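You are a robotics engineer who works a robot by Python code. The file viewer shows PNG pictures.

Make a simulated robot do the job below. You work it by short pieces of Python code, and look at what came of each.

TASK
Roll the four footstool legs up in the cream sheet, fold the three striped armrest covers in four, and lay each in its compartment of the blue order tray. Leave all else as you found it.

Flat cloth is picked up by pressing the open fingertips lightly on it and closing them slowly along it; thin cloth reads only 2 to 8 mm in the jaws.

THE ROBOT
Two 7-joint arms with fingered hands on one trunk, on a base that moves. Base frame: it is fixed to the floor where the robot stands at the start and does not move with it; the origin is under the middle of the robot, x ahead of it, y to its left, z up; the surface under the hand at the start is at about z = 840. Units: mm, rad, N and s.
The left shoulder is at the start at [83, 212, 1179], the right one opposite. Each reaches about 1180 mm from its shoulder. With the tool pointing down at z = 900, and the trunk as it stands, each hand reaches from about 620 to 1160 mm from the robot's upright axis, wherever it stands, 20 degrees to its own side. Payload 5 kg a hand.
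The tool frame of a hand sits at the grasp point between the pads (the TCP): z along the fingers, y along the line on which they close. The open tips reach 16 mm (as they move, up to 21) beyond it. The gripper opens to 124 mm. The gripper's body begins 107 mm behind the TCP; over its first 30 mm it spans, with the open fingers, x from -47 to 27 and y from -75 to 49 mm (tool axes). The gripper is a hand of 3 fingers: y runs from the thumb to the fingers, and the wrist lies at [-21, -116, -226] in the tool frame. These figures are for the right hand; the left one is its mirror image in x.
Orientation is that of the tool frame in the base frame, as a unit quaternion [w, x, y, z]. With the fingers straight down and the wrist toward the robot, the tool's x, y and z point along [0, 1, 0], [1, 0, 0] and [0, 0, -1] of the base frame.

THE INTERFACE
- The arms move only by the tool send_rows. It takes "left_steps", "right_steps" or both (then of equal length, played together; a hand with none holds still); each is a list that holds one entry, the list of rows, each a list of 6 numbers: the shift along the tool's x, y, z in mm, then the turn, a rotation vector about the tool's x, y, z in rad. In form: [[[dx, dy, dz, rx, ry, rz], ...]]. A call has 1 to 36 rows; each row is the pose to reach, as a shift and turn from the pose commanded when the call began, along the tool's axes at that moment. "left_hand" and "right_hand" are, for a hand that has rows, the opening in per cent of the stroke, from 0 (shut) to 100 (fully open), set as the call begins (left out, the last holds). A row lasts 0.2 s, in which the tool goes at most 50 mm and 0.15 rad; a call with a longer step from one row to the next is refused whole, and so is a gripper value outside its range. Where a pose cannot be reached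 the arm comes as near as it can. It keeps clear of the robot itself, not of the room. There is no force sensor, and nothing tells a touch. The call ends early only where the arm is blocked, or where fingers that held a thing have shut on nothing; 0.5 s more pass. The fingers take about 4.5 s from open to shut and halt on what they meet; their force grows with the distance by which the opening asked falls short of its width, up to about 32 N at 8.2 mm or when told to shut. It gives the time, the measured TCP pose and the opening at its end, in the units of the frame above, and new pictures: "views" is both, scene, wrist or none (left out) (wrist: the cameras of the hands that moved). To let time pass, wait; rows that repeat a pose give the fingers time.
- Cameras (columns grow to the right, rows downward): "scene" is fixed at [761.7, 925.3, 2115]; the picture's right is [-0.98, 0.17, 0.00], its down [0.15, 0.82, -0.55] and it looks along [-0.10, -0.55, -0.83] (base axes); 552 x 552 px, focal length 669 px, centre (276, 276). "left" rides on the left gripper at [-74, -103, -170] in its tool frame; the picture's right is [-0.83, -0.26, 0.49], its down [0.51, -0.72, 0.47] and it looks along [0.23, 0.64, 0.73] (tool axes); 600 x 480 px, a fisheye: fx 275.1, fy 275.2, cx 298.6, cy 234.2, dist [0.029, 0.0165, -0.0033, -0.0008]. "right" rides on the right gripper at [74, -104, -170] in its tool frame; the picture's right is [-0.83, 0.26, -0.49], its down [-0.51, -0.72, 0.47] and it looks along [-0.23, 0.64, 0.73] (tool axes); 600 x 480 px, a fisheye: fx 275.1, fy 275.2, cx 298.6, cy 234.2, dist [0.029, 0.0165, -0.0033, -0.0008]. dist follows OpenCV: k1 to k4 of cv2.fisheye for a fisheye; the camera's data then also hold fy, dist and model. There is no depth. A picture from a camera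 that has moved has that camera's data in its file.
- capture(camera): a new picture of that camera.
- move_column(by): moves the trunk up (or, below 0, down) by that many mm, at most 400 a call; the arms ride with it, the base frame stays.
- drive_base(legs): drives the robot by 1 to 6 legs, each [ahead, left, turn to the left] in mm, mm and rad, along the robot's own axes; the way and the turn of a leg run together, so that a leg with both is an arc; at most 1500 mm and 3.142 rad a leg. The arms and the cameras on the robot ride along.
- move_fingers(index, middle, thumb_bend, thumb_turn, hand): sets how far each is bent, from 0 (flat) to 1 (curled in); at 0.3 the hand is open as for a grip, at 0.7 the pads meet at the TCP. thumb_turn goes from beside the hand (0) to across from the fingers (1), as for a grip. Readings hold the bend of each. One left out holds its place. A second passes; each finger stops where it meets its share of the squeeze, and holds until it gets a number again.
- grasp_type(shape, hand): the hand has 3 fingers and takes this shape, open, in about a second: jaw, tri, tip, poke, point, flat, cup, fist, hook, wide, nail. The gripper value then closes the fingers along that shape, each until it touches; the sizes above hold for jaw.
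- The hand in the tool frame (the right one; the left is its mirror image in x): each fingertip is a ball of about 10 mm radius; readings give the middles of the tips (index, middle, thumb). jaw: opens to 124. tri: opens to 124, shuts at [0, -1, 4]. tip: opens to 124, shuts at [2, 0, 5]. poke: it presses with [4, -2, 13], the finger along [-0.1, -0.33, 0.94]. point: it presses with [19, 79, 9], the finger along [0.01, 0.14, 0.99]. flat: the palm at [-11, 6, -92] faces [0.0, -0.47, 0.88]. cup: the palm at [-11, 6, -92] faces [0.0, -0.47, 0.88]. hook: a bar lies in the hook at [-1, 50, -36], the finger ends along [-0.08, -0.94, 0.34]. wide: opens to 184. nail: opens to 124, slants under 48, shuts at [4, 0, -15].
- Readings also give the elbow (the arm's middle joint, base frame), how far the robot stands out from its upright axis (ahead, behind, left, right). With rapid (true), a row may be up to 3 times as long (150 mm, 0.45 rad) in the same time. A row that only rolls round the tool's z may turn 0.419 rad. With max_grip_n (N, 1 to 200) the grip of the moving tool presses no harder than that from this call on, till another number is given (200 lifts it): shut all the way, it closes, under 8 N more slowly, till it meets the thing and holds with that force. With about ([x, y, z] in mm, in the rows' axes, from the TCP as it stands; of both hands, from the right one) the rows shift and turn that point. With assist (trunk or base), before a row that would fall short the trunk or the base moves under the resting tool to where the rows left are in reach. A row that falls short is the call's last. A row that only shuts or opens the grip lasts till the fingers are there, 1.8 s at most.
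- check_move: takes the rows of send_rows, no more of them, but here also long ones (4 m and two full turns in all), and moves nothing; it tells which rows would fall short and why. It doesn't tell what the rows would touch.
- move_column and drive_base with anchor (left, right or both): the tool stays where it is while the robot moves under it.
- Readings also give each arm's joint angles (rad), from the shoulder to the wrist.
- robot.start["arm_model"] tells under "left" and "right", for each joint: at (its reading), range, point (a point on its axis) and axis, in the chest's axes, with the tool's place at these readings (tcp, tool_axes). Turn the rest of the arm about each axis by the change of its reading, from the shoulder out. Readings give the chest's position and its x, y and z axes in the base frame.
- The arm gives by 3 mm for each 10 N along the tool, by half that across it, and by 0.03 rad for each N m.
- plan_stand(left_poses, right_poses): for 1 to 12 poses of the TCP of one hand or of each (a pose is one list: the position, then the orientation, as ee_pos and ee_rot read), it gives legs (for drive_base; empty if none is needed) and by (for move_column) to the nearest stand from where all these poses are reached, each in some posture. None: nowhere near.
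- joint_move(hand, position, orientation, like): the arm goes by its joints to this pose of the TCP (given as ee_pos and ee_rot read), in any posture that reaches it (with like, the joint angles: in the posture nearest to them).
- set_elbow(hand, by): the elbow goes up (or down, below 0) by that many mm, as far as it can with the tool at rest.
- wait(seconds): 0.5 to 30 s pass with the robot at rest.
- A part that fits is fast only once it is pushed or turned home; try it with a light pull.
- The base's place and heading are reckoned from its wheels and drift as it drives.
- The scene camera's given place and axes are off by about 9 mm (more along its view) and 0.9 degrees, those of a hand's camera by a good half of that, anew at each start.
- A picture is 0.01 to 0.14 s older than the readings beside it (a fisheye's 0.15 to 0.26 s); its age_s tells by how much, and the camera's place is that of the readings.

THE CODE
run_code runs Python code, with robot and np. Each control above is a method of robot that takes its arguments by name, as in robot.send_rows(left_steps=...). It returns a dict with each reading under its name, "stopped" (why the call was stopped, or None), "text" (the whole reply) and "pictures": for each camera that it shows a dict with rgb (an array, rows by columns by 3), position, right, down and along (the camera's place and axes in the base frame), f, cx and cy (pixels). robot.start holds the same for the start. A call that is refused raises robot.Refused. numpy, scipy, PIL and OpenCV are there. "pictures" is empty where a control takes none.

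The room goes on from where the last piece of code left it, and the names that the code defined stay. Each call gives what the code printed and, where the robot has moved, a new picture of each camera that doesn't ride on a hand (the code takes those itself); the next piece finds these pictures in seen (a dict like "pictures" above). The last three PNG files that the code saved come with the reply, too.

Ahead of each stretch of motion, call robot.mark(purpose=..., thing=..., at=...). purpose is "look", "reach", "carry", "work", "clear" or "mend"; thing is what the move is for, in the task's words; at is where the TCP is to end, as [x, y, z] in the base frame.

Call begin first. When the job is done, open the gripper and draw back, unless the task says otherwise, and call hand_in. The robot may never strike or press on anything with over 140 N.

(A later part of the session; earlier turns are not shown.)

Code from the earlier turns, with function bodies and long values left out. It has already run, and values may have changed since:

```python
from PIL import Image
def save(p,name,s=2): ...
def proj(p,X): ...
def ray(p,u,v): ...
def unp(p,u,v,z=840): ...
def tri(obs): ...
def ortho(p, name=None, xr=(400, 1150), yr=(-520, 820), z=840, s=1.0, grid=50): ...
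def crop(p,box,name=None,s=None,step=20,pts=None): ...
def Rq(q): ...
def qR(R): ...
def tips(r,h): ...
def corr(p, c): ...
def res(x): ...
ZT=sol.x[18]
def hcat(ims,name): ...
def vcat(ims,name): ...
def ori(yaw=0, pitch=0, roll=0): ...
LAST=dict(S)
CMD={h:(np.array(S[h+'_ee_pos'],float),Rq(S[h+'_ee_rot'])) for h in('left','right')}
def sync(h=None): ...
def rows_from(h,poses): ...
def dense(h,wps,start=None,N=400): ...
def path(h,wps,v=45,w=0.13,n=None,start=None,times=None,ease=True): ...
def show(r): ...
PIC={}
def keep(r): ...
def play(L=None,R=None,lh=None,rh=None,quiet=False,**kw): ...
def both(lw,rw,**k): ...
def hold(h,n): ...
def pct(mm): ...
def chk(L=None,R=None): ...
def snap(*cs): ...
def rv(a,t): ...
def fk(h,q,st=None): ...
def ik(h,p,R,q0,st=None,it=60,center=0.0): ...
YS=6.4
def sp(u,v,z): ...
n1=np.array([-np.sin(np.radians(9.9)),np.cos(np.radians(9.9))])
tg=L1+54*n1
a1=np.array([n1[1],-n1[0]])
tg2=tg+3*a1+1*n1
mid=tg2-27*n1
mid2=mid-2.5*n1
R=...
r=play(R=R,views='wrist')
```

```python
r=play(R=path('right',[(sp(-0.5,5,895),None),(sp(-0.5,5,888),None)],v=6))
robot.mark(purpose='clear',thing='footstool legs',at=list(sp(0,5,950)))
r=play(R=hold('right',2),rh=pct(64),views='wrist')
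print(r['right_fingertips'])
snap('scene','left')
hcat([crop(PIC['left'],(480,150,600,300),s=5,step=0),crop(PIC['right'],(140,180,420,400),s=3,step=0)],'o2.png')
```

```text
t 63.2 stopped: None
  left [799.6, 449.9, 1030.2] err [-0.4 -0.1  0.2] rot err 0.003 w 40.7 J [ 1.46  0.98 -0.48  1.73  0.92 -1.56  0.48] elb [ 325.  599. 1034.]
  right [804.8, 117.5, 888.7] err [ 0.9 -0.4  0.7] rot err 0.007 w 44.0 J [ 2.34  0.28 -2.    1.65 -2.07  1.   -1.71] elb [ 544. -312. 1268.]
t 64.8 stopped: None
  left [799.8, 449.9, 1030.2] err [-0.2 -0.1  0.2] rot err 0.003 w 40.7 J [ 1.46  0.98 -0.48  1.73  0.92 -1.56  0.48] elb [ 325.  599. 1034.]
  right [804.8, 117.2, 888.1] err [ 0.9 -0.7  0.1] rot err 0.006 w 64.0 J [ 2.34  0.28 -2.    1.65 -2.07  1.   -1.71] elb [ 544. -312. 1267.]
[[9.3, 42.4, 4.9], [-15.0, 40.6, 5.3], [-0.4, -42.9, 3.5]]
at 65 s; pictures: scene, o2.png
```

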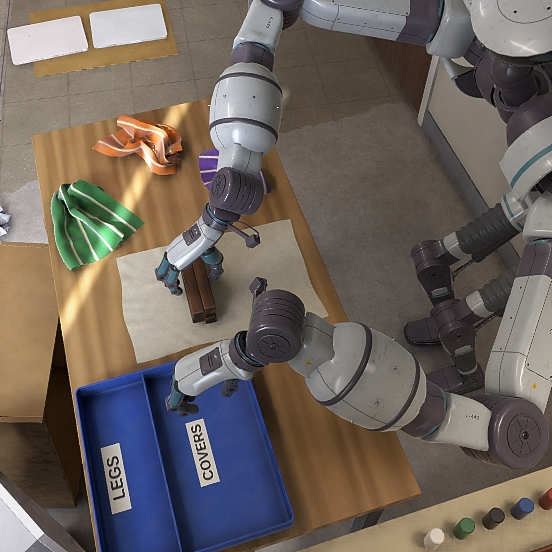

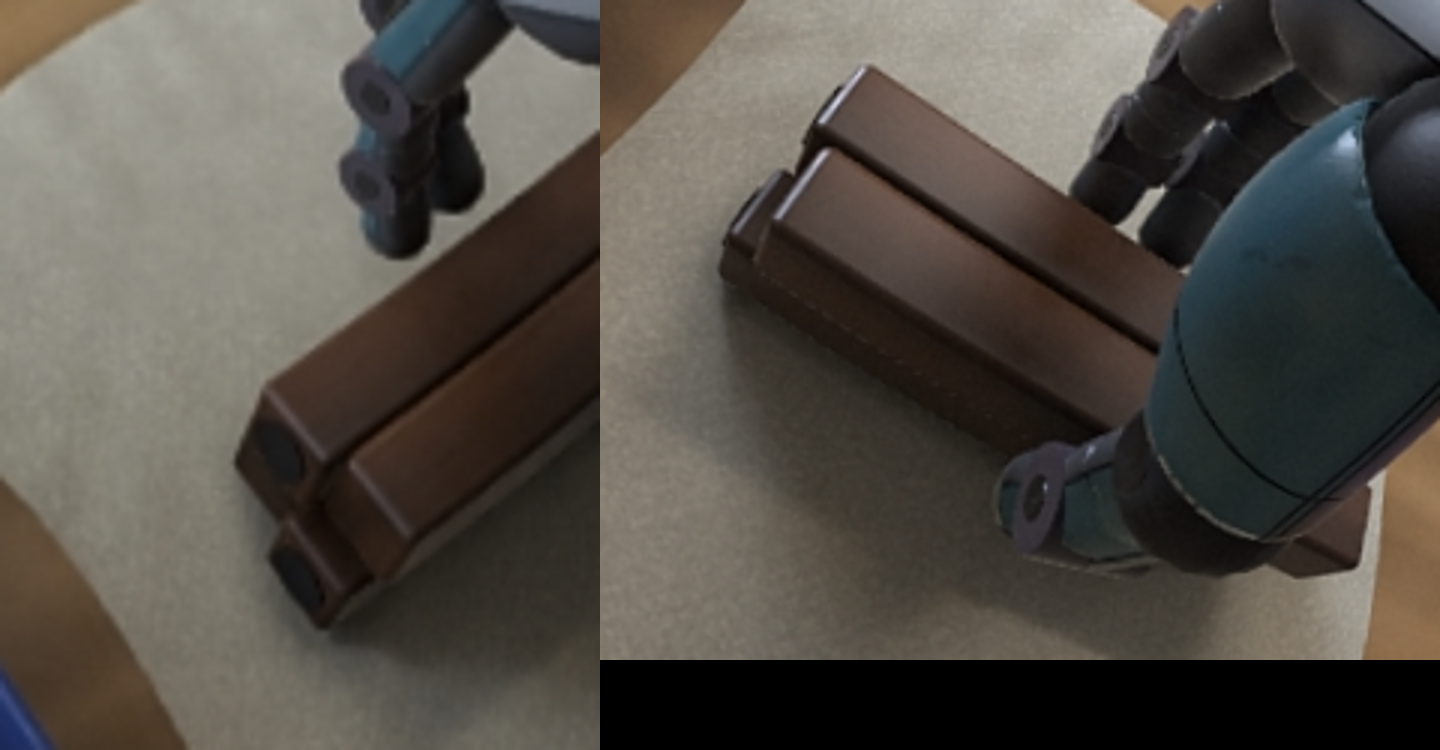

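```python
def sim(h,poses,q=None,pr=True):
    q=np.array(LAST[h+'_joint angles']) if q is None else q; out=[]
    for p,R in poses:
        q,e,er,pt=ik(h,p,R,q); out.append((q.copy(),e,er,pt[3]))
    if pr:
        i=int(np.argmin([o[3][2] for o in out]))
        print(h,'max err %.1f %.3f'%(max(o[1] for o in out),max(o[2] for o in out)),'lowest elbow',out[i][3].round(),'end q',q.round(2),'end elbow',out[-1][3].round())
    return q
Lw=[(sp(130,117,920),ori(YS)),(sp(130,117,856),None),(sp(60,117,940),None),(sp(-15,117,912),ori(YS,25)),(sp(-210,117,930),ori(YS)),(sp(-210,117,856),None),(sp(-60,117,1020),None),(sp(70,117,870),None)]
Rw=[(sp(130,-115,920),ori(YS)),(sp(130,-115,856),None),(sp(60,-115,940),None),(sp(-15,-115,912),ori(YS,25)),(sp(-210,-115,930),ori(YS)),(sp(-210,-115,856),None),(sp(-60,-115,1020),None),(sp(70,-115,870),None)]
for k in (2,4,6,8):
    sim('left',path('left',Lw[:k]));sim('right',path('right',Rw[:k]))
r=robot.check_move(left_steps=[rows_from('left',[(p,o or ori(YS)) for p,o in Lw])],right_steps=[rows_from('right',[(p,o or ori(YS)) for p,o in Rw])]);print(r['text'])
```

```text
left max err 0.1 0.000 lowest elbow [430. 455. 955.] end q [ 1.48  0.58 -0.74  1.48  0.58 -1.39  0.65] end elbow [430. 455. 955.]
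right max err 0.2 0.000 lowest elbow [ 546. -326. 1224.] end q [ 2.24  0.31 -2.02  1.28 -1.94  0.83 -2.03] end elbow [ 546. -326. 1224.]
left max err 0.0 0.000 lowest elbow [308. 548. 923.] end q [ 1.18  0.83 -0.69  2.14  0.19 -1.34  0.99] end elbow [308. 548. 923.]
right max err 0.1 0.000 lowest elbow [ 546. -328. 1227.] end q [ 2.32  0.55 -2.07  1.99 -2.77  1.14 -1.3 ] end elbow [ 501. -436. 1249.]
left max err 0.1 0.000 lowest elbow [263. 575. 924.] end q [ 1.07  0.91 -0.65  2.41  0.55 -1.71  1.08] end elbow [263. 575. 924.]
right max err 0.3 0.000 lowest elbow [ 546. -326. 1225.] end q [ 2.36  0.62 -2.09  2.28 -2.36  1.21 -1.35] end elbow [ 483. -463. 1263.]
left max err 0.1 0.000 lowest elbow [263. 575. 924.] end q [ 1.41  0.65 -0.71  1.68  0.59 -1.48  0.72] end elbow [402. 483. 945.]
right max err 0.3 0.000 lowest elbow [ 546. -327. 1227.] end q [ 2.3   0.39 -2.03  1.51 -2.02  0.89 -1.88] end elbow [ 532. -365. 1248.]
every row is in reach
left fingertips at the last pose, as now bent (base frame): [[893.0, 232.0, 865.0], [890.0, 256.0, 865.0], [829.0, 234.0, 866.0]]
right fingertips at the last pose, as now bent (base frame): [[929.0, 20.0, 865.0], [930.0, -4.0, 865.0], [845.0, 1.0, 866.0]]
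at 65 s; pictures: scene
```

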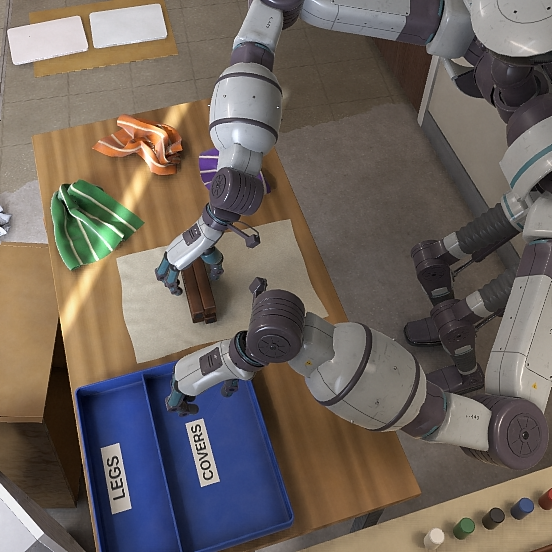

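```python
robot.mark(purpose='reach',thing='cream sheet',at=list(sp(128,118,856)))
r=robot.set_elbow(hand='left',by=110); keep(r); print(r['left_elbow'])
Rp=ori(YS,-1.5)
R1=path('right',[(sp(-0.5,5,930),None)],v=25,ease=False)
R=R1+path('right',[(sp(25,-30,950),None),(sp(115,-110,925),Rp),(sp(130,-114,885),None)],start=R1[-1],v=35)
L=path('left',[(sp(110,150,950),Rp),(sp(126,118,885),None)],n=len(R))
n=max(len(L),len(R)); chk(L+[L[-1]]*(n-len(L)),R+[R[-1]]*(n-len(R)))
play(L[:2],R[:2],quiet=True) if False else None
r=play(L[:3],R[:3],quiet=True)
r=play(L[3:],R[3:],lh=pct(38),rh=pct(38),views='both')
for h in('left','right'): print(tips(r,h).round(1))
hcat([ortho(PIC['left'],xr=(860,1010),yr=(160,320),z=ZT+1,s=4,grid=20),ortho(PIC['right'],xr=(860,1010),yr=(-50,110),z=ZT+1,s=4,grid=20)],'o1.png')
hcat([Image.fromarray(PIC[c]['rgb']) for c in('left','right')],'o3.png')
```

```text
[293.8, 641.1, 1147.0]
every row is in reach
left fingertips at the last pose, as now bent (base frame): [[948.0, 239.0, 879.0], [946.0, 263.0, 879.0], [885.0, 241.0, 882.0]]
right fingertips at the last pose, as now bent (base frame): [[988.0, 27.0, 879.0], [990.0, 3.0, 879.0], [905.0, 9.0, 882.0]]
t 70.9 stopped: None
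  left [917.0, 244.7, 885.0] err [-0.1  0.4  0. ] rot err 0.004 w 37.0 J [ 1.82  0.74 -1.26  1.48  0.88 -1.24  0.87] elb [ 446.  509. 1082.]
  right [947.4, 14.0, 885.1] err [ 0.5 -0.2  0.1] rot err 0.005 w 37.4 J [ 2.27  0.31 -1.99  1.27 -1.87  0.87 -2.09] elb [ 545. -326. 1237.]
[[945.6 238.8 878.8]
 [943.4 262.8 878.7]
 [888.1 241.7 883. ]]
[[974.6  26.4 879.2]
 [977.4   3.  879.4]
 [917.1  11.4 881.9]]
at 71 s; pictures: scene, o1.png, o3.png
```

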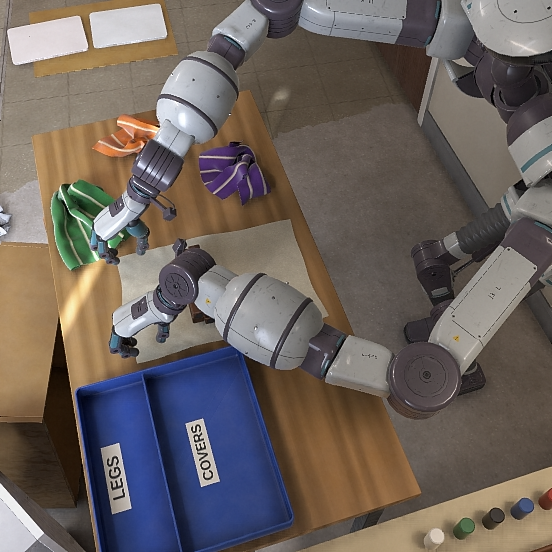

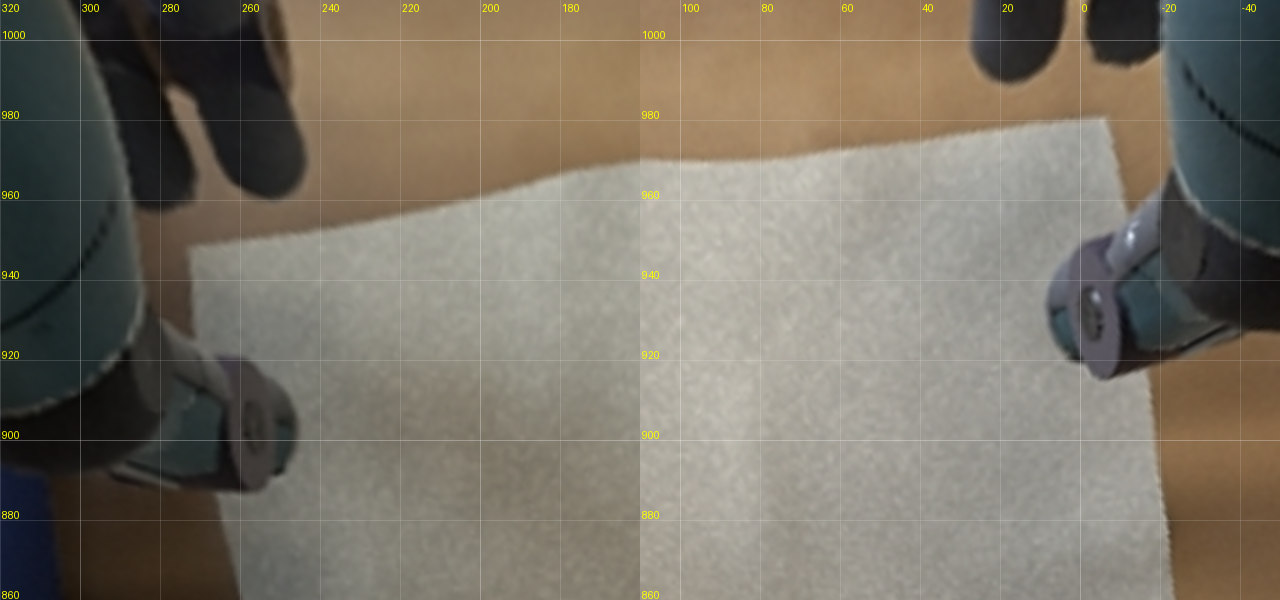

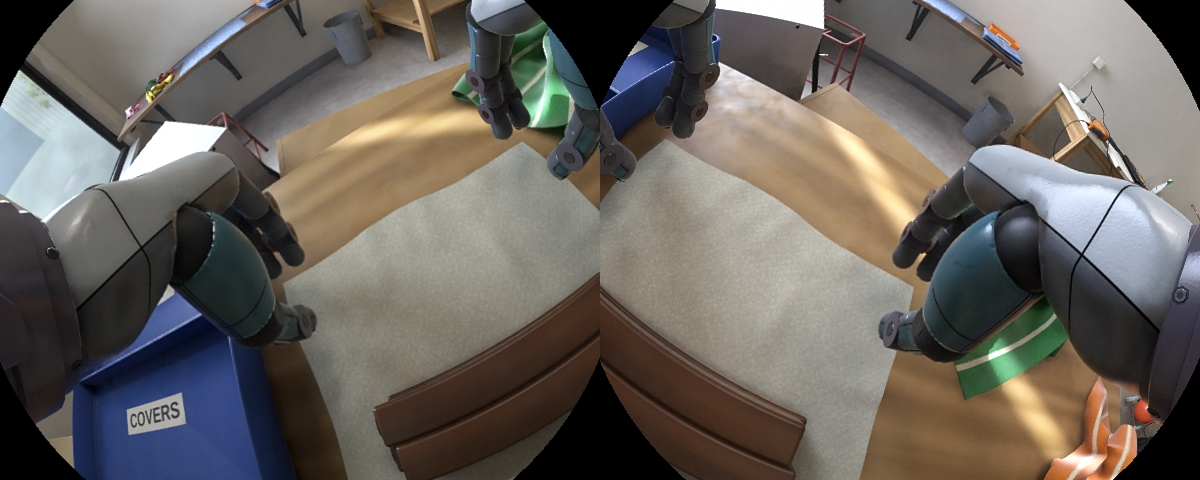

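```python
Rp=ori(YS,2)
L,R=both([(sp(126,118,866),Rp),(sp(126,118,856),None)],[(sp(128,-114,866),Rp),(sp(128,-114,856),None)],times=[2,3])
r=play(L,R,views='wrist')
for h in('left','right'): print(tips(r,h).round(1),r[h+'_fingertips'])
hcat([Image.fromarray(PIC[c]['rgb']) for c in('left','right')],'o3.png')
hcat([crop(PIC['left'],(220,200,380,380),s=4,step=0),crop(PIC['right'],(220,200,380,380),s=4,step=0)],'o2.png')
```

```text
t 72.7 stopped: None
  left [916.1, 243.6, 860.5] err [-1.  -0.7  4.5] rot err 0.006 w 36.3 J [ 1.77  0.75 -1.26  1.52  0.8  -1.18  0.92] elb [ 437.  514. 1065.]
  right [944.6, 13.1, 861.2] err [-0.3 -0.9  5.2] rot err 0.004 w 37.7 J [ 2.25  0.32 -2.01  1.31 -1.99  0.83 -1.98] elb [ 545. -333. 1225.]
[[945.  237.8 855.9]
 [942.7 261.8 855.7]
 [886.7 240.5 855.6]] [[-9.1, 27.9, 5.5], [15.0, 28.4, 5.7], [0.3, -29.7, 3.9]]
[[972.2  25.4 857. ]
 [974.9   2.  857.1]
 [915.9   9.8 857.1]] [[9.2, 28.6, 5.2], [-14.4, 28.7, 5.0], [-0.1, -29.0, 3.1]]
at 73 s; pictures: scene, o3.png, o2.png
```

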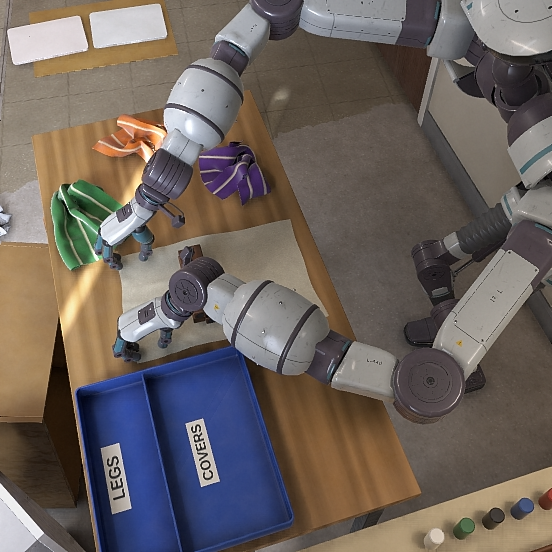

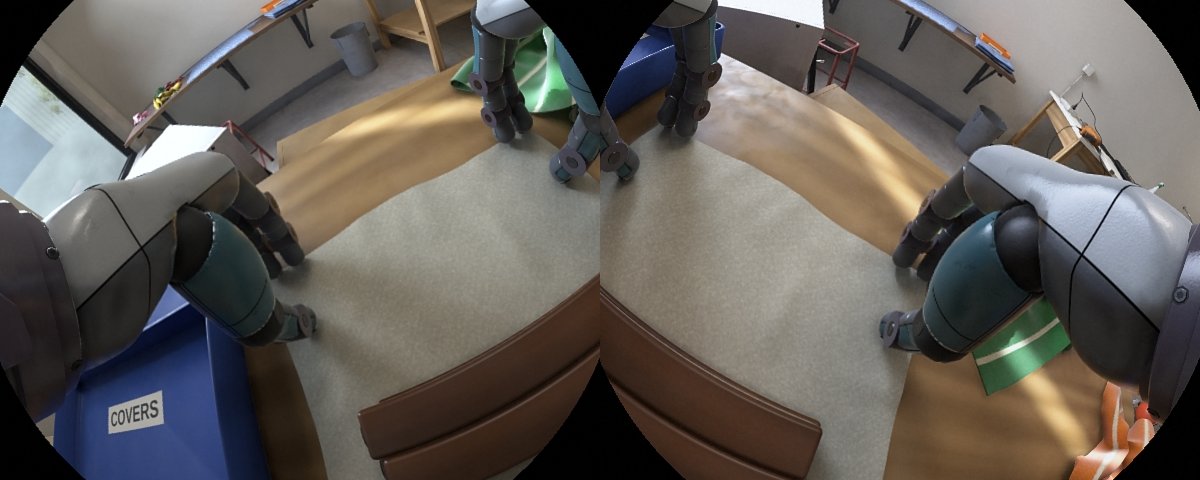

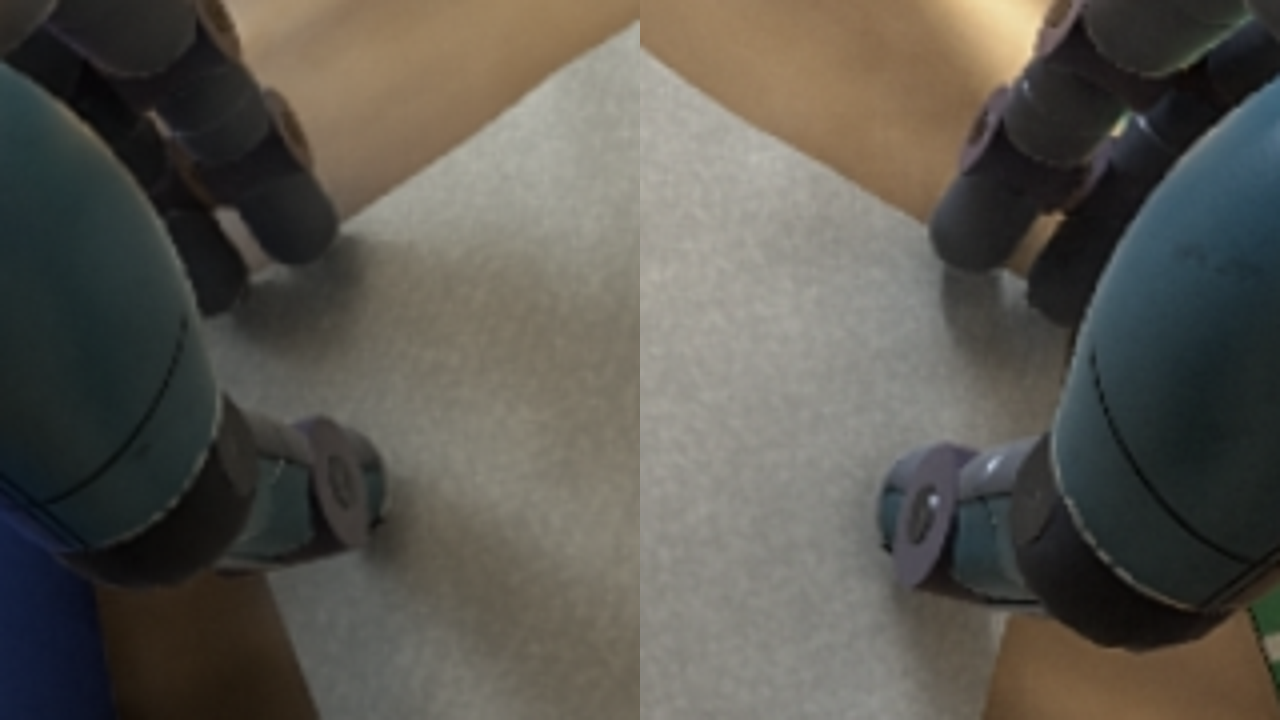

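```python
robot.mark(purpose='work',thing='cream sheet',at=list(sp(110,118,859)))
L=[(sp(126-2.3*i,118,859),Rp) for i in range(8)]+[(sp(126-16,118,859),Rp)]*2
R=[(sp(128-2.3*i,-114,859.6),Rp) for i in range(8)]+[(sp(128-16,-114,859.6),Rp)]*2
r=play(L,R,lh=0,rh=0,max_grip_n=25,views='wrist')
for h in('left','right'): print(tips(r,h).round(1),r[h+'_fingertips'])
hcat([Image.fromarray(PIC[c]['rgb']) for c in('left','right')],'o3.png')
hcat([crop(PIC['left'],(220,200,380,380),s=4,step=0),crop(PIC['right'],(220,200,380,380),s=4,step=0)],'o2.png')
```

```text
t 75.0 stopped: None
  left [900.5, 242.3, 860.2] err [-0.7 -0.2  1.2] rot err 0.006 w 0.0 J [ 1.77  0.78 -1.27  1.57  0.79 -1.19  0.96] elb [ 429.  524. 1067.]
  right [928.9, 11.0, 861.3] err [-0.1 -1.2  1.7] rot err 0.002 w 0.0 J [ 2.27  0.34 -2.03  1.38 -2.02  0.84 -1.92] elb [ 541. -343. 1233.]
[[907.1 236.8 855.6]
 [898.4 257.8 856.1]
 [895.3 241.9 856.3]] [[-6.2, 5.8, 4.8], [15.6, -0.4, 4.1], [0.2, -5.3, 3.7]]
[[932.5  20.7 857.3]
 [931.3  -3.5 857.4]
 [923.3   9.4 858.7]] [[9.2, 4.5, 4.2], [-14.7, 0.6, 3.9], [-1.0, -5.8, 2.4]]
at 75 s; pictures: scene, o3.png, o2.png
```

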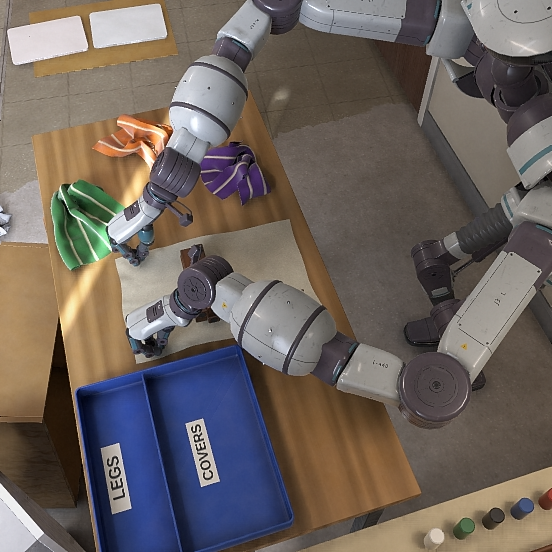

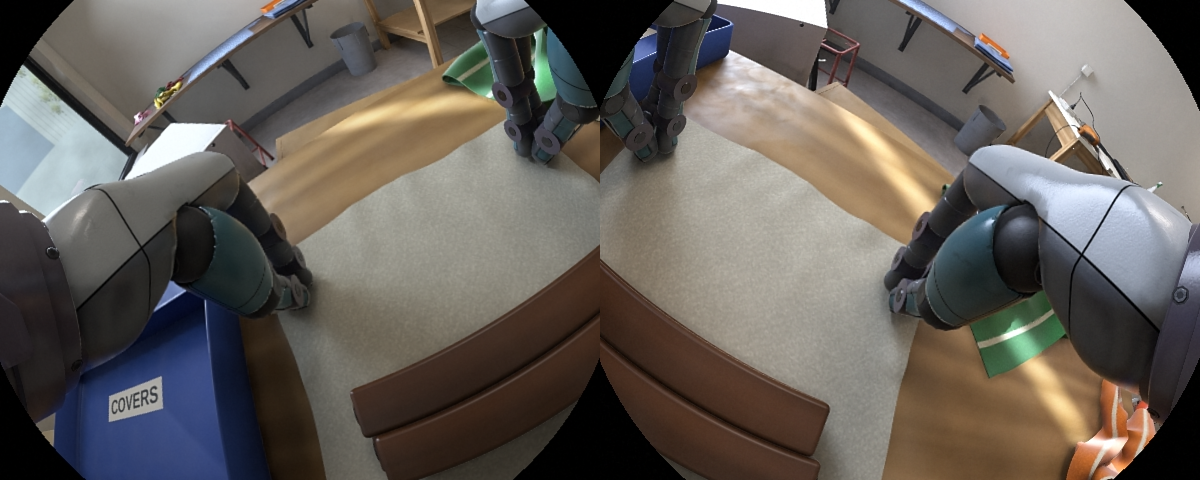

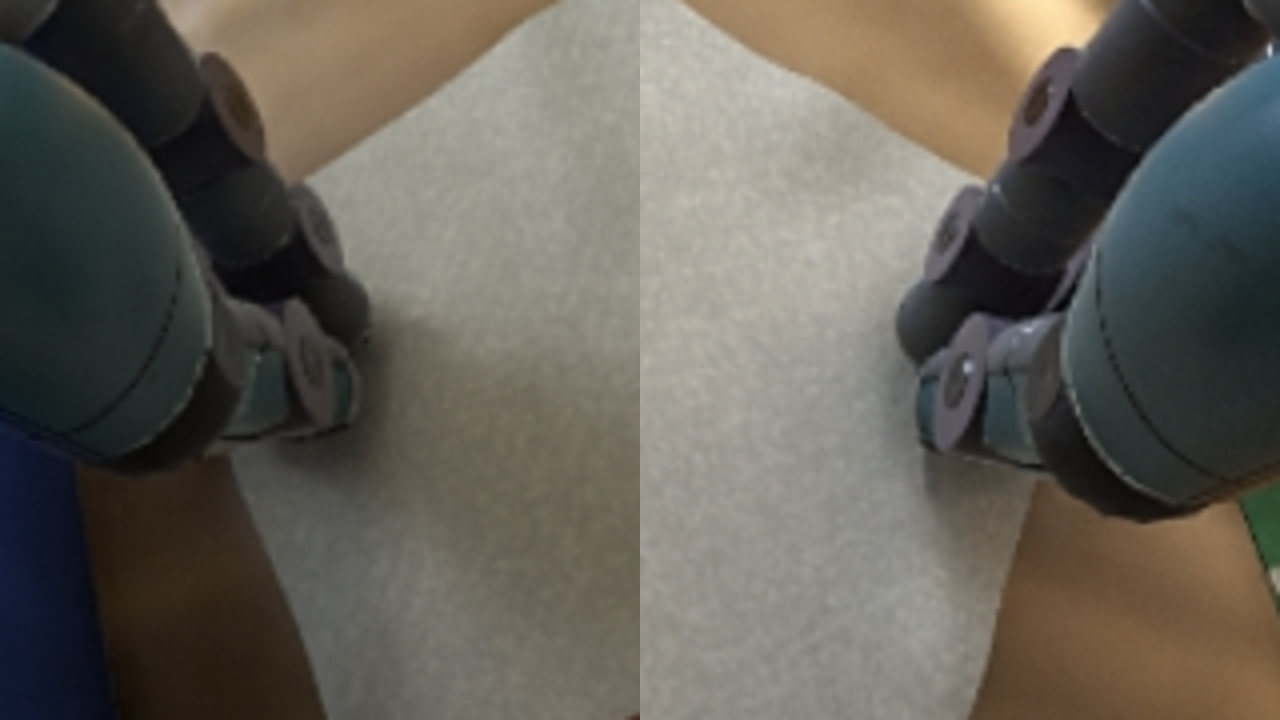

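```python
robot.mark(purpose='mend',thing='cream sheet',at=list(sp(110,118,880)))
L,R=both([(sp(110,118,880),None)],[(sp(112,-114,880),None)],v=10)
r=play(L,R,views='both')
hcat([Image.fromarray(PIC[c]['rgb']) for c in('left','right')],'o3.png')
hcat([ortho(PIC['left'],xr=(860,1010),yr=(160,320),z=ZT+1,s=4,grid=20),ortho(PIC['right'],xr=(860,1010),yr=(-50,110),z=ZT+1,s=4,grid=20)],'o1.png')
```

```text
t 76.4 stopped: None
  left [900.7, 242.6, 880.4] err [-0.5  0.1  0.4] rot err 0.004 w 0.0 J [ 1.79  0.78 -1.26  1.58  0.81 -1.22  0.94] elb [ 430.  526. 1074.]
  right [929.3, 11.7, 880.3] err [ 0.3 -0.5  0.3] rot err 0.002 w 0.0 J [ 2.29  0.35 -2.02  1.39 -2.    0.85 -1.94] elb [ 539. -345. 1243.]
at 76 s; pictures: scene, o3.png, o1.png
```

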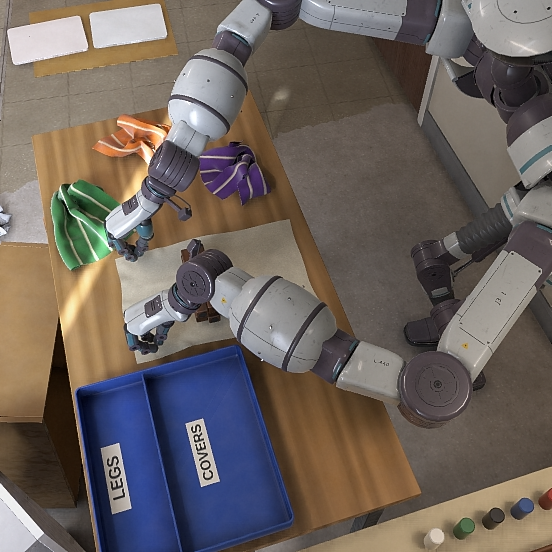

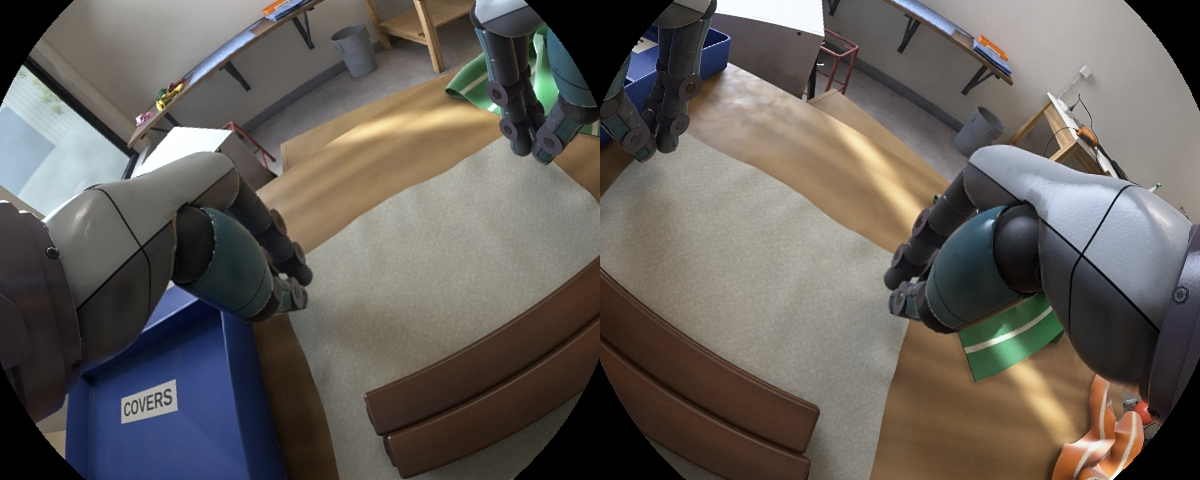

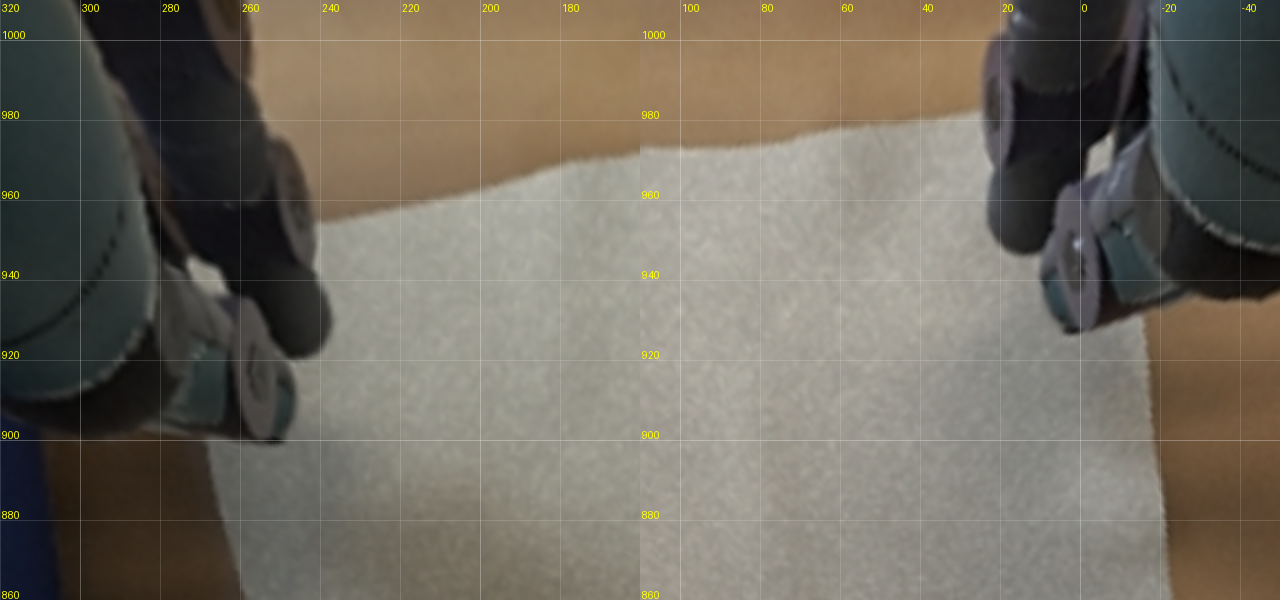

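```python
Rp=ori(YS,0.7)
# edge now at u=161 (left), 165 (right)
uL,uR=161+10-42,165+10-42
robot.mark(purpose='mend',thing='cream sheet',at=list(sp(uL,118,858)))
L,R=both([(sp(uL,118,878),Rp)],[(sp(uR,-114,878),Rp)],n=8)
r=play(L,R,lh=pct(64),rh=pct(64),quiet=True)
L,R=both([(sp(uL,118,857.5),Rp)],[(sp(uR,-114,858),Rp)],n=5)
r=play(L,R,views='wrist')
for h in('left','right'): print(tips(r,h).round(1),r[h+'_fingertips'])
a=[crop(PIC['left'],(200,180,400,400),s=3,step=0),crop(PIC['right'],(200,180,400,400),s=3,step=0)]
hcat(a,'o1.png')
L=[(sp(uL-2*i,118,857.5),Rp) for i in range(1,6)];R=[(sp(uR-2*i,-114,858),Rp) for i in range(1,6)]
r=play(L,R,lh=pct(36),rh=pct(36),views='wrist')
for h in('left','right'): print(tips(r,h).round(1),r[h+'_fingertips'])
snap('left','right')
hcat([Image.fromarray(PIC[c]['rgb']) for c in('left','right')],'o3.png')
hcat([crop(PIC['left'],(200,180,400,400),s=3,step=0),crop(PIC['right'],(200,180,400,400),s=3,step=0)],'o2.png')
```

```text
Traceback (most recent call last):
  File "code27", line 6, in <module>
    L,R=both([(sp(uL,118,878),Rp)],[(sp(uR,-114,878),Rp)],n=8)
        ~~~~^^^^^^^^^^^^^^^^^^^^^^^^^^^^^^^^^^^^^^^^^^^^^^^^^^
  File "code6", line 77, in both
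    L=path('left',lw,n=n,**k);R=path('right',rw,n=n,**k)
TypeError: path() got multiple values for keyword argument 'n'
at 76 s; pictures: none, as the robot has not moved
```

```python
def both(lw,rw,n=None,**k):
    n=n or max(len(path('left',lw,**k)),len(path('right',rw,**k)))
    while True:
        L=path('left',lw,n=n,**k);R=path('right',rw,n=n,**k)
        if len(L)==len(R): return L,R
        n=max(len(L),len(R))
L,R=both([(sp(uL,118,878),Rp)],[(sp(uR,-114,878),Rp)],n=8)
r=play(L,R,lh=pct(64),rh=pct(64),quiet=True)
L,R=both([(sp(uL,118,857.5),Rp)],[(sp(uR,-114,858),Rp)],n=5)
r=play(L,R,views='wrist')
for h in('left','right'): print(tips(r,h).round(1),r[h+'_fingertips'])
a=[crop(PIC['left'],(200,180,400,400),s=3,step=0),crop(PIC['right'],(200,180,400,400),s=3,step=0)]
hcat(a,'o1.png')
L=[(sp(uL-2*i,118,857.5),Rp) for i in range(1,6)];R=[(sp(uR-2*i,-114,858),Rp) for i in range(1,6)]
r=play(L,R,lh=pct(36),rh=pct(36),views='wrist')
for h in('left','right'): print(tips(r,h).round(1),r[h+'_fingertips'])
snap('left','right')
hcat([Image.fromarray(PIC[c]['rgb']) for c in('left','right')],'o3.png')
hcat([crop(PIC['left'],(200,180,400,400),s=3,step=0),crop(PIC['right'],(200,180,400,400),s=3,step=0)],'o2.png')
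```

```text
t 80.4 stopped: None
  left [919.5, 244.9, 860.0] err [-0.5  0.3  2.5] rot err 0.006 w 63.6 J [ 1.79  0.75 -1.28  1.49  0.83 -1.19  0.91] elb [ 441.  511. 1070.]
  right [950.0, 13.7, 860.4] err [ 0.1 -0.8  2.4] rot err 0.005 w 63.6 J [ 2.25  0.31 -2.01  1.28 -1.96  0.83 -2.02] elb [ 546. -327. 1223.]
[[961.9 240.9 855.3]
 [958.3 264.3 855.4]
 [877.2 239.3 855.7]] [[-8.9, 41.6, 5.2], [14.8, 40.7, 5.2], [-0.7, -42.7, 3.7]]
[[990.   28.  856.5]
 [994.9   2.  855.9]
 [907.4   8.  856.3]] [[9.7, 41.3, 4.6], [-16.6, 43.2, 5.2], [-0.9, -43.0, 3.4]]
t 81.9 stopped: None
  left [909.6, 243.4, 859.4] err [-0.5 -0.1  1.9] rot err 0.005 w 31.1 J [ 1.78  0.76 -1.27  1.53  0.82 -1.2   0.92] elb [ 436.  517. 1068.]
  right [940.1, 12.6, 859.0] err [ 0.2 -0.8  1. ] rot err 0.002 w 24.1 J [ 2.25  0.32 -2.01  1.32 -1.97  0.84 -1.99] elb [ 545. -333. 1225.]
[[935.8 236.9 855.4]
 [934.8 261.1 854.6]
 [884.3 240.4 855.8]] [[-9.5, 25.2, 4.3], [14.7, 27.0, 5.2], [-0.1, -25.5, 3.2]]
[[954.7  23.  855.8]
 [960.1  -1.5 855.9]
 [927.7  12.  857.4]] [[8.7, 15.6, 3.4], [-16.2, 18.3, 3.4], [0.8, -12.4, 1.4]]
at 82 s; pictures: scene, o1.png, o3.png, o2.png
```

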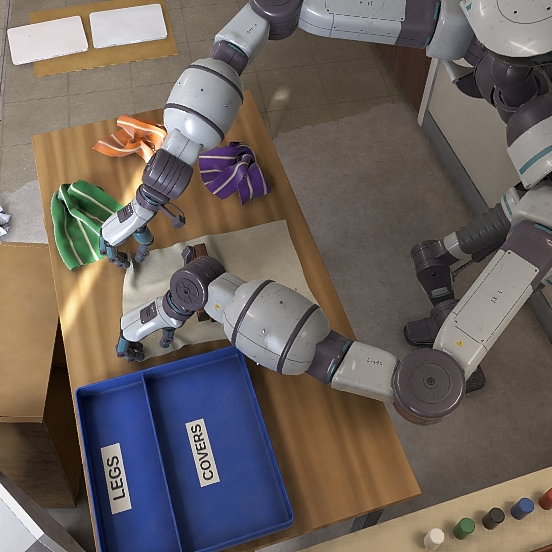

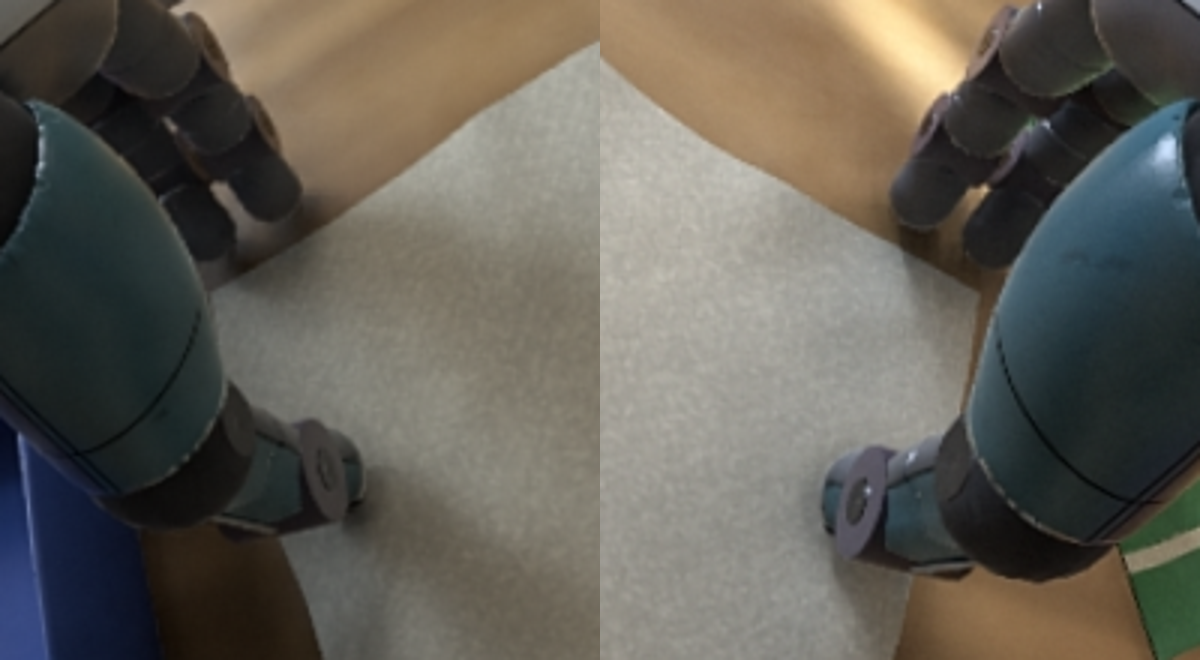

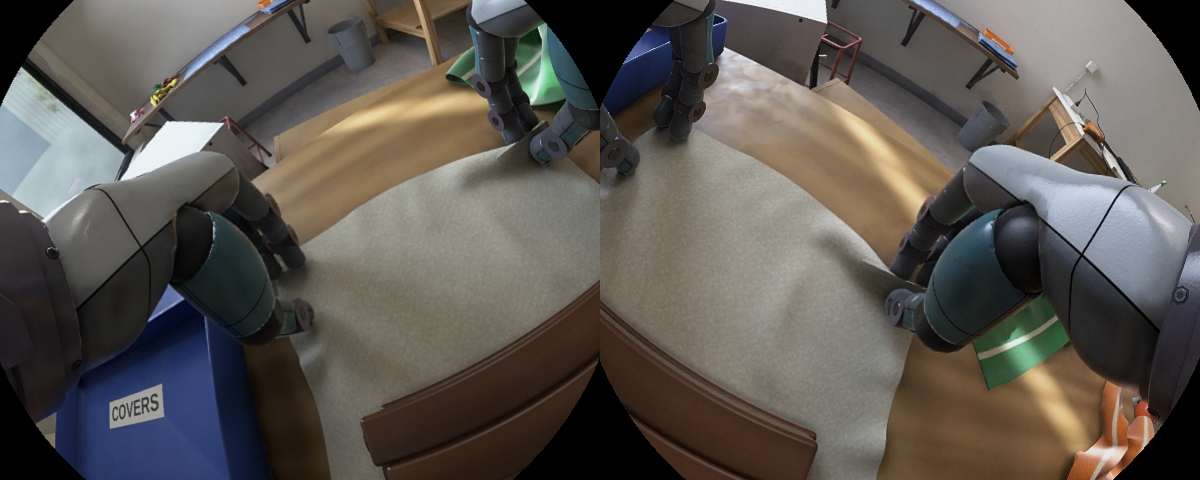

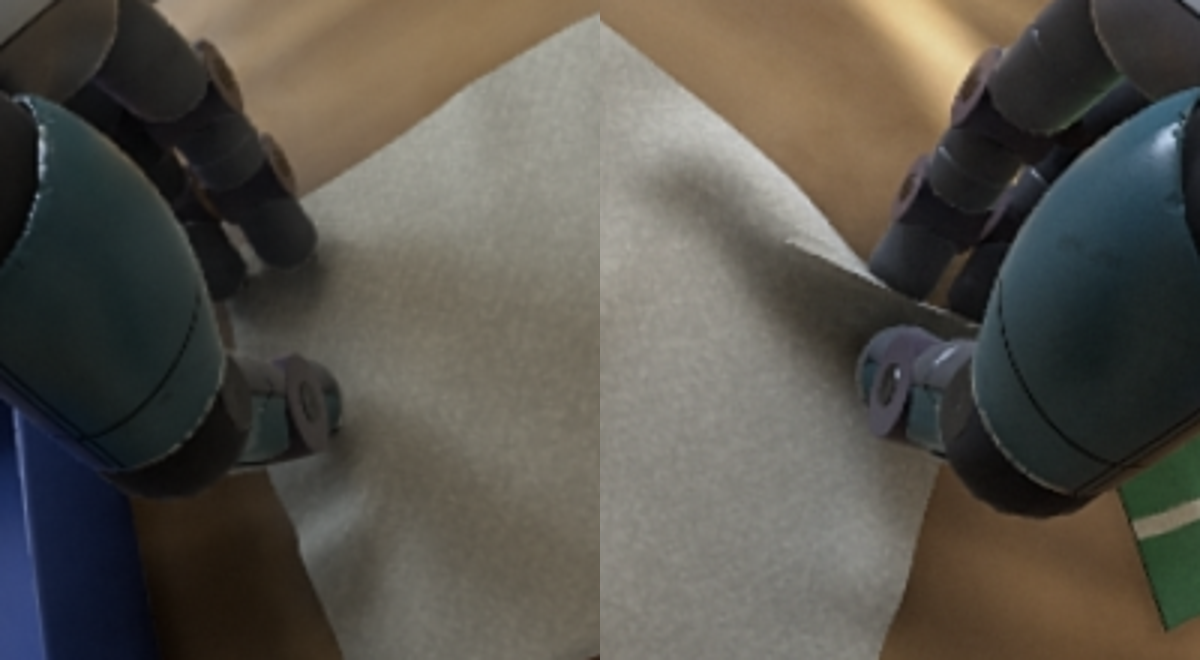

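```python
def rerr(h): return (CMD[h][1].inv()*Rq(LAST[h+'_ee_rot'])).as_rotvec().round(4)
print(rerr('left'),rerr('right'),LAST['left_bend'],LAST['right_bend'])
hcat([crop(PIC['right'],(0,90,120,200),s=6,step=0,pts=tips(LAST,'left')),crop(PIC['left'],(470,90,600,200),s=6,step=0,pts=tips(LAST,'right'))],'o2.png')
snap('scene')
hcat([ortho(PIC['left'],xr=(840,1010),yr=(160,320),z=ZT+2,s=4,grid=20),ortho(PIC['right'],xr=(840,1010),yr=(-50,110),z=ZT+2,s=4,grid=20)],'o1.png')
```

```text
[-0.0021  0.0021 -0.0043] [-0.0019 -0.0008 -0.0002] [0.6, 0.59, 0.6, 1.0] [0.69, 0.65, 0.63, 1.0]
at 82 s; pictures: o2.png, o1.png
```

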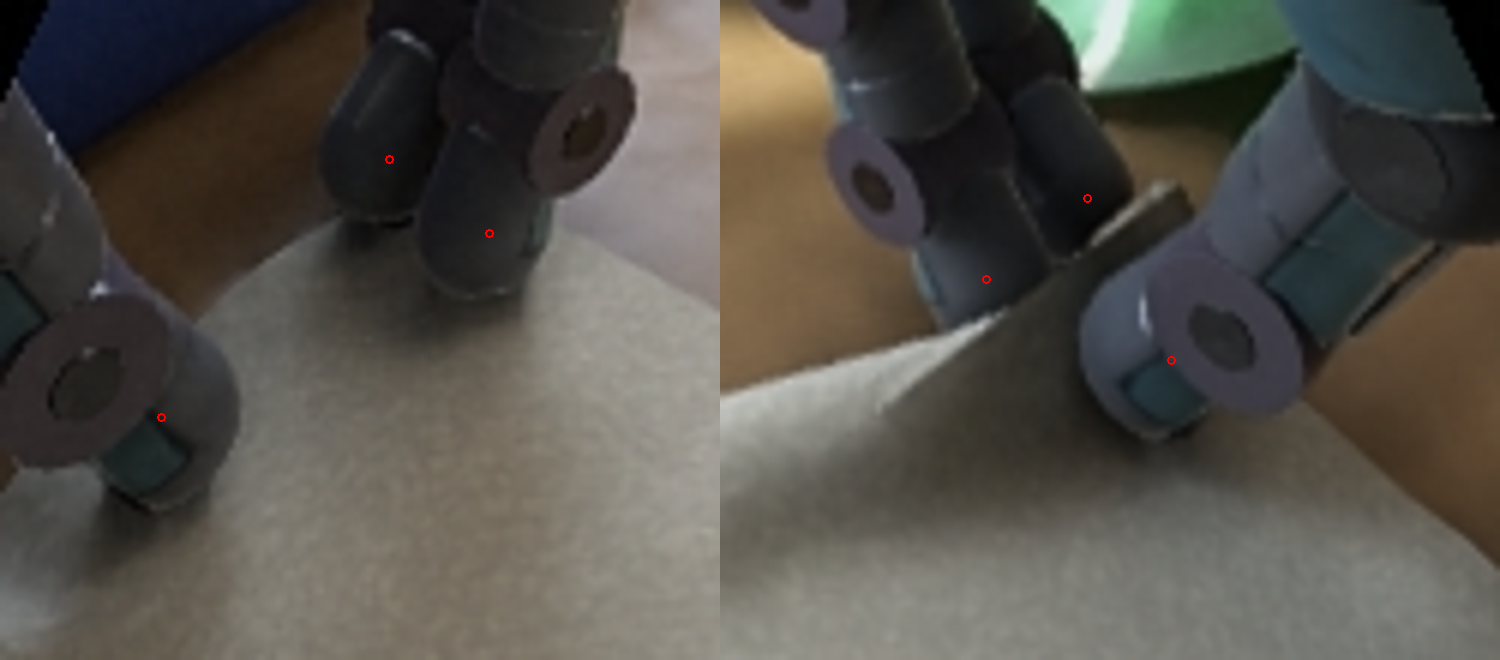

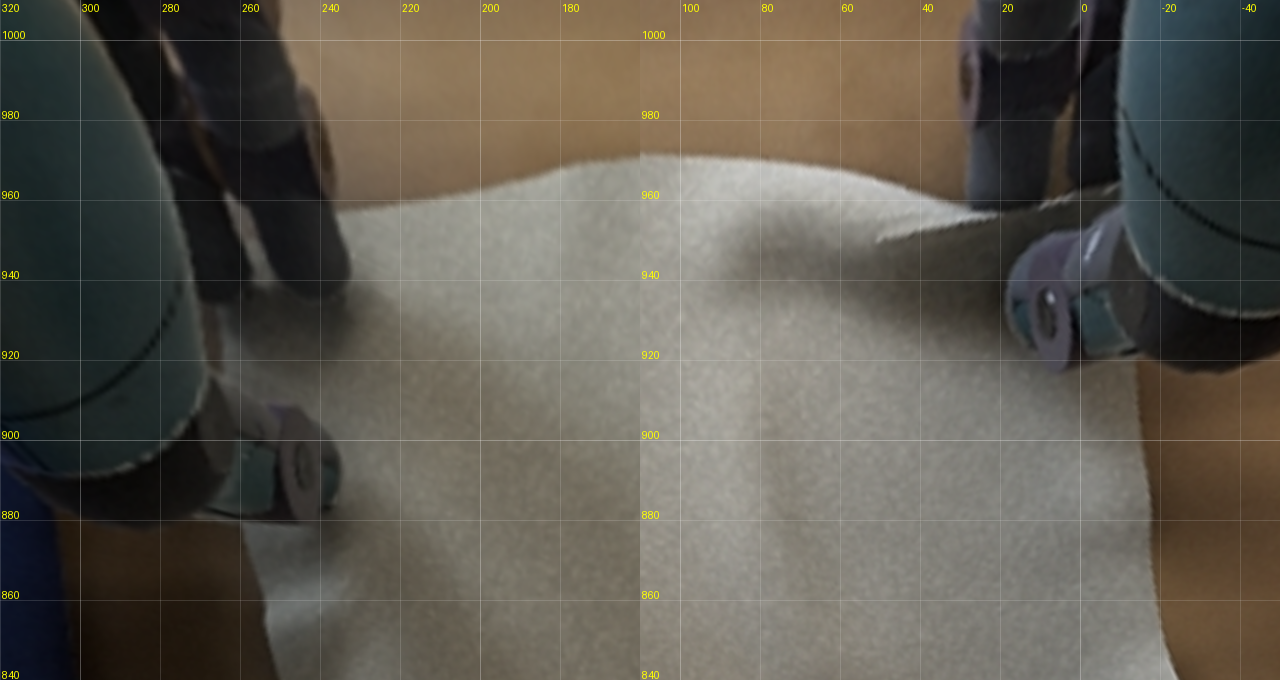

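```python
RpL=ori(YS,-2.5)
uL=163+9-42
L=path('left',[(sp(119,117,866),None),(sp(uL,116,866),RpL)],n=6)
R=[(sp(uR-10-1*i,-114,858.5),Rp) for i in range(1,7)]
r=play(L,R,lh=pct(64),rh=0,max_grip_n=25)
r=play(L=path('left',[(sp(uL,116,858),RpL)],n=4),views='wrist')
snap('left','right')
print(rerr('left'),tips(r,'left').round(1), r['right_fingertips'])
hcat([crop(PIC['right'],(0,90,120,220),s=6,step=0),crop(PIC['left'],(470,90,600,200),s=6,step=0)],'o2.png')
hcat([Image.fromarray(PIC[c]['rgb']) for c in('left','right')],'o3.png')
```

```text
t 84.2 stopped: None
  left [920.8, 243.1, 866.4] err [-0.5  0.3  0.4] rot err 0.002 w 64.0 J [ 1.81  0.72 -1.26  1.45  0.89 -1.23  0.86] elb [ 449.  503. 1073.]
  right [934.8, 12.0, 859.9] err [ 0.8 -0.8  1.4] rot err 0.002 w 5.2 J [ 2.27  0.33 -2.03  1.34 -1.98  0.84 -1.97] elb [ 543. -336. 1231.]
t 85.3 stopped: None
  left [920.3, 243.1, 861.5] err [-1.   0.3  3.5] rot err 0.006 w 64.0 J [ 1.8   0.73 -1.26  1.45  0.88 -1.22  0.86] elb [ 448.  504. 1070.]
  right [934.2, 11.4, 860.4] err [ 0.2 -1.4  1.9] rot err 0.004 w 1.5 J [ 2.27  0.33 -2.03  1.34 -1.98  0.84 -1.97] elb [ 543. -336. 1232.]
[-0.0053 -0.0021 -0.0014] [[961.9 238.5 855.2]
 [958.7 262.3 855. ]
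 [876.2 238.5 859.5]] [[10.2, 8.4, 5.2], [-16.5, 5.2, 2.1], [0.1, -6.7, 2.2]]
at 86 s; pictures: scene, o2.png, o3.png
```

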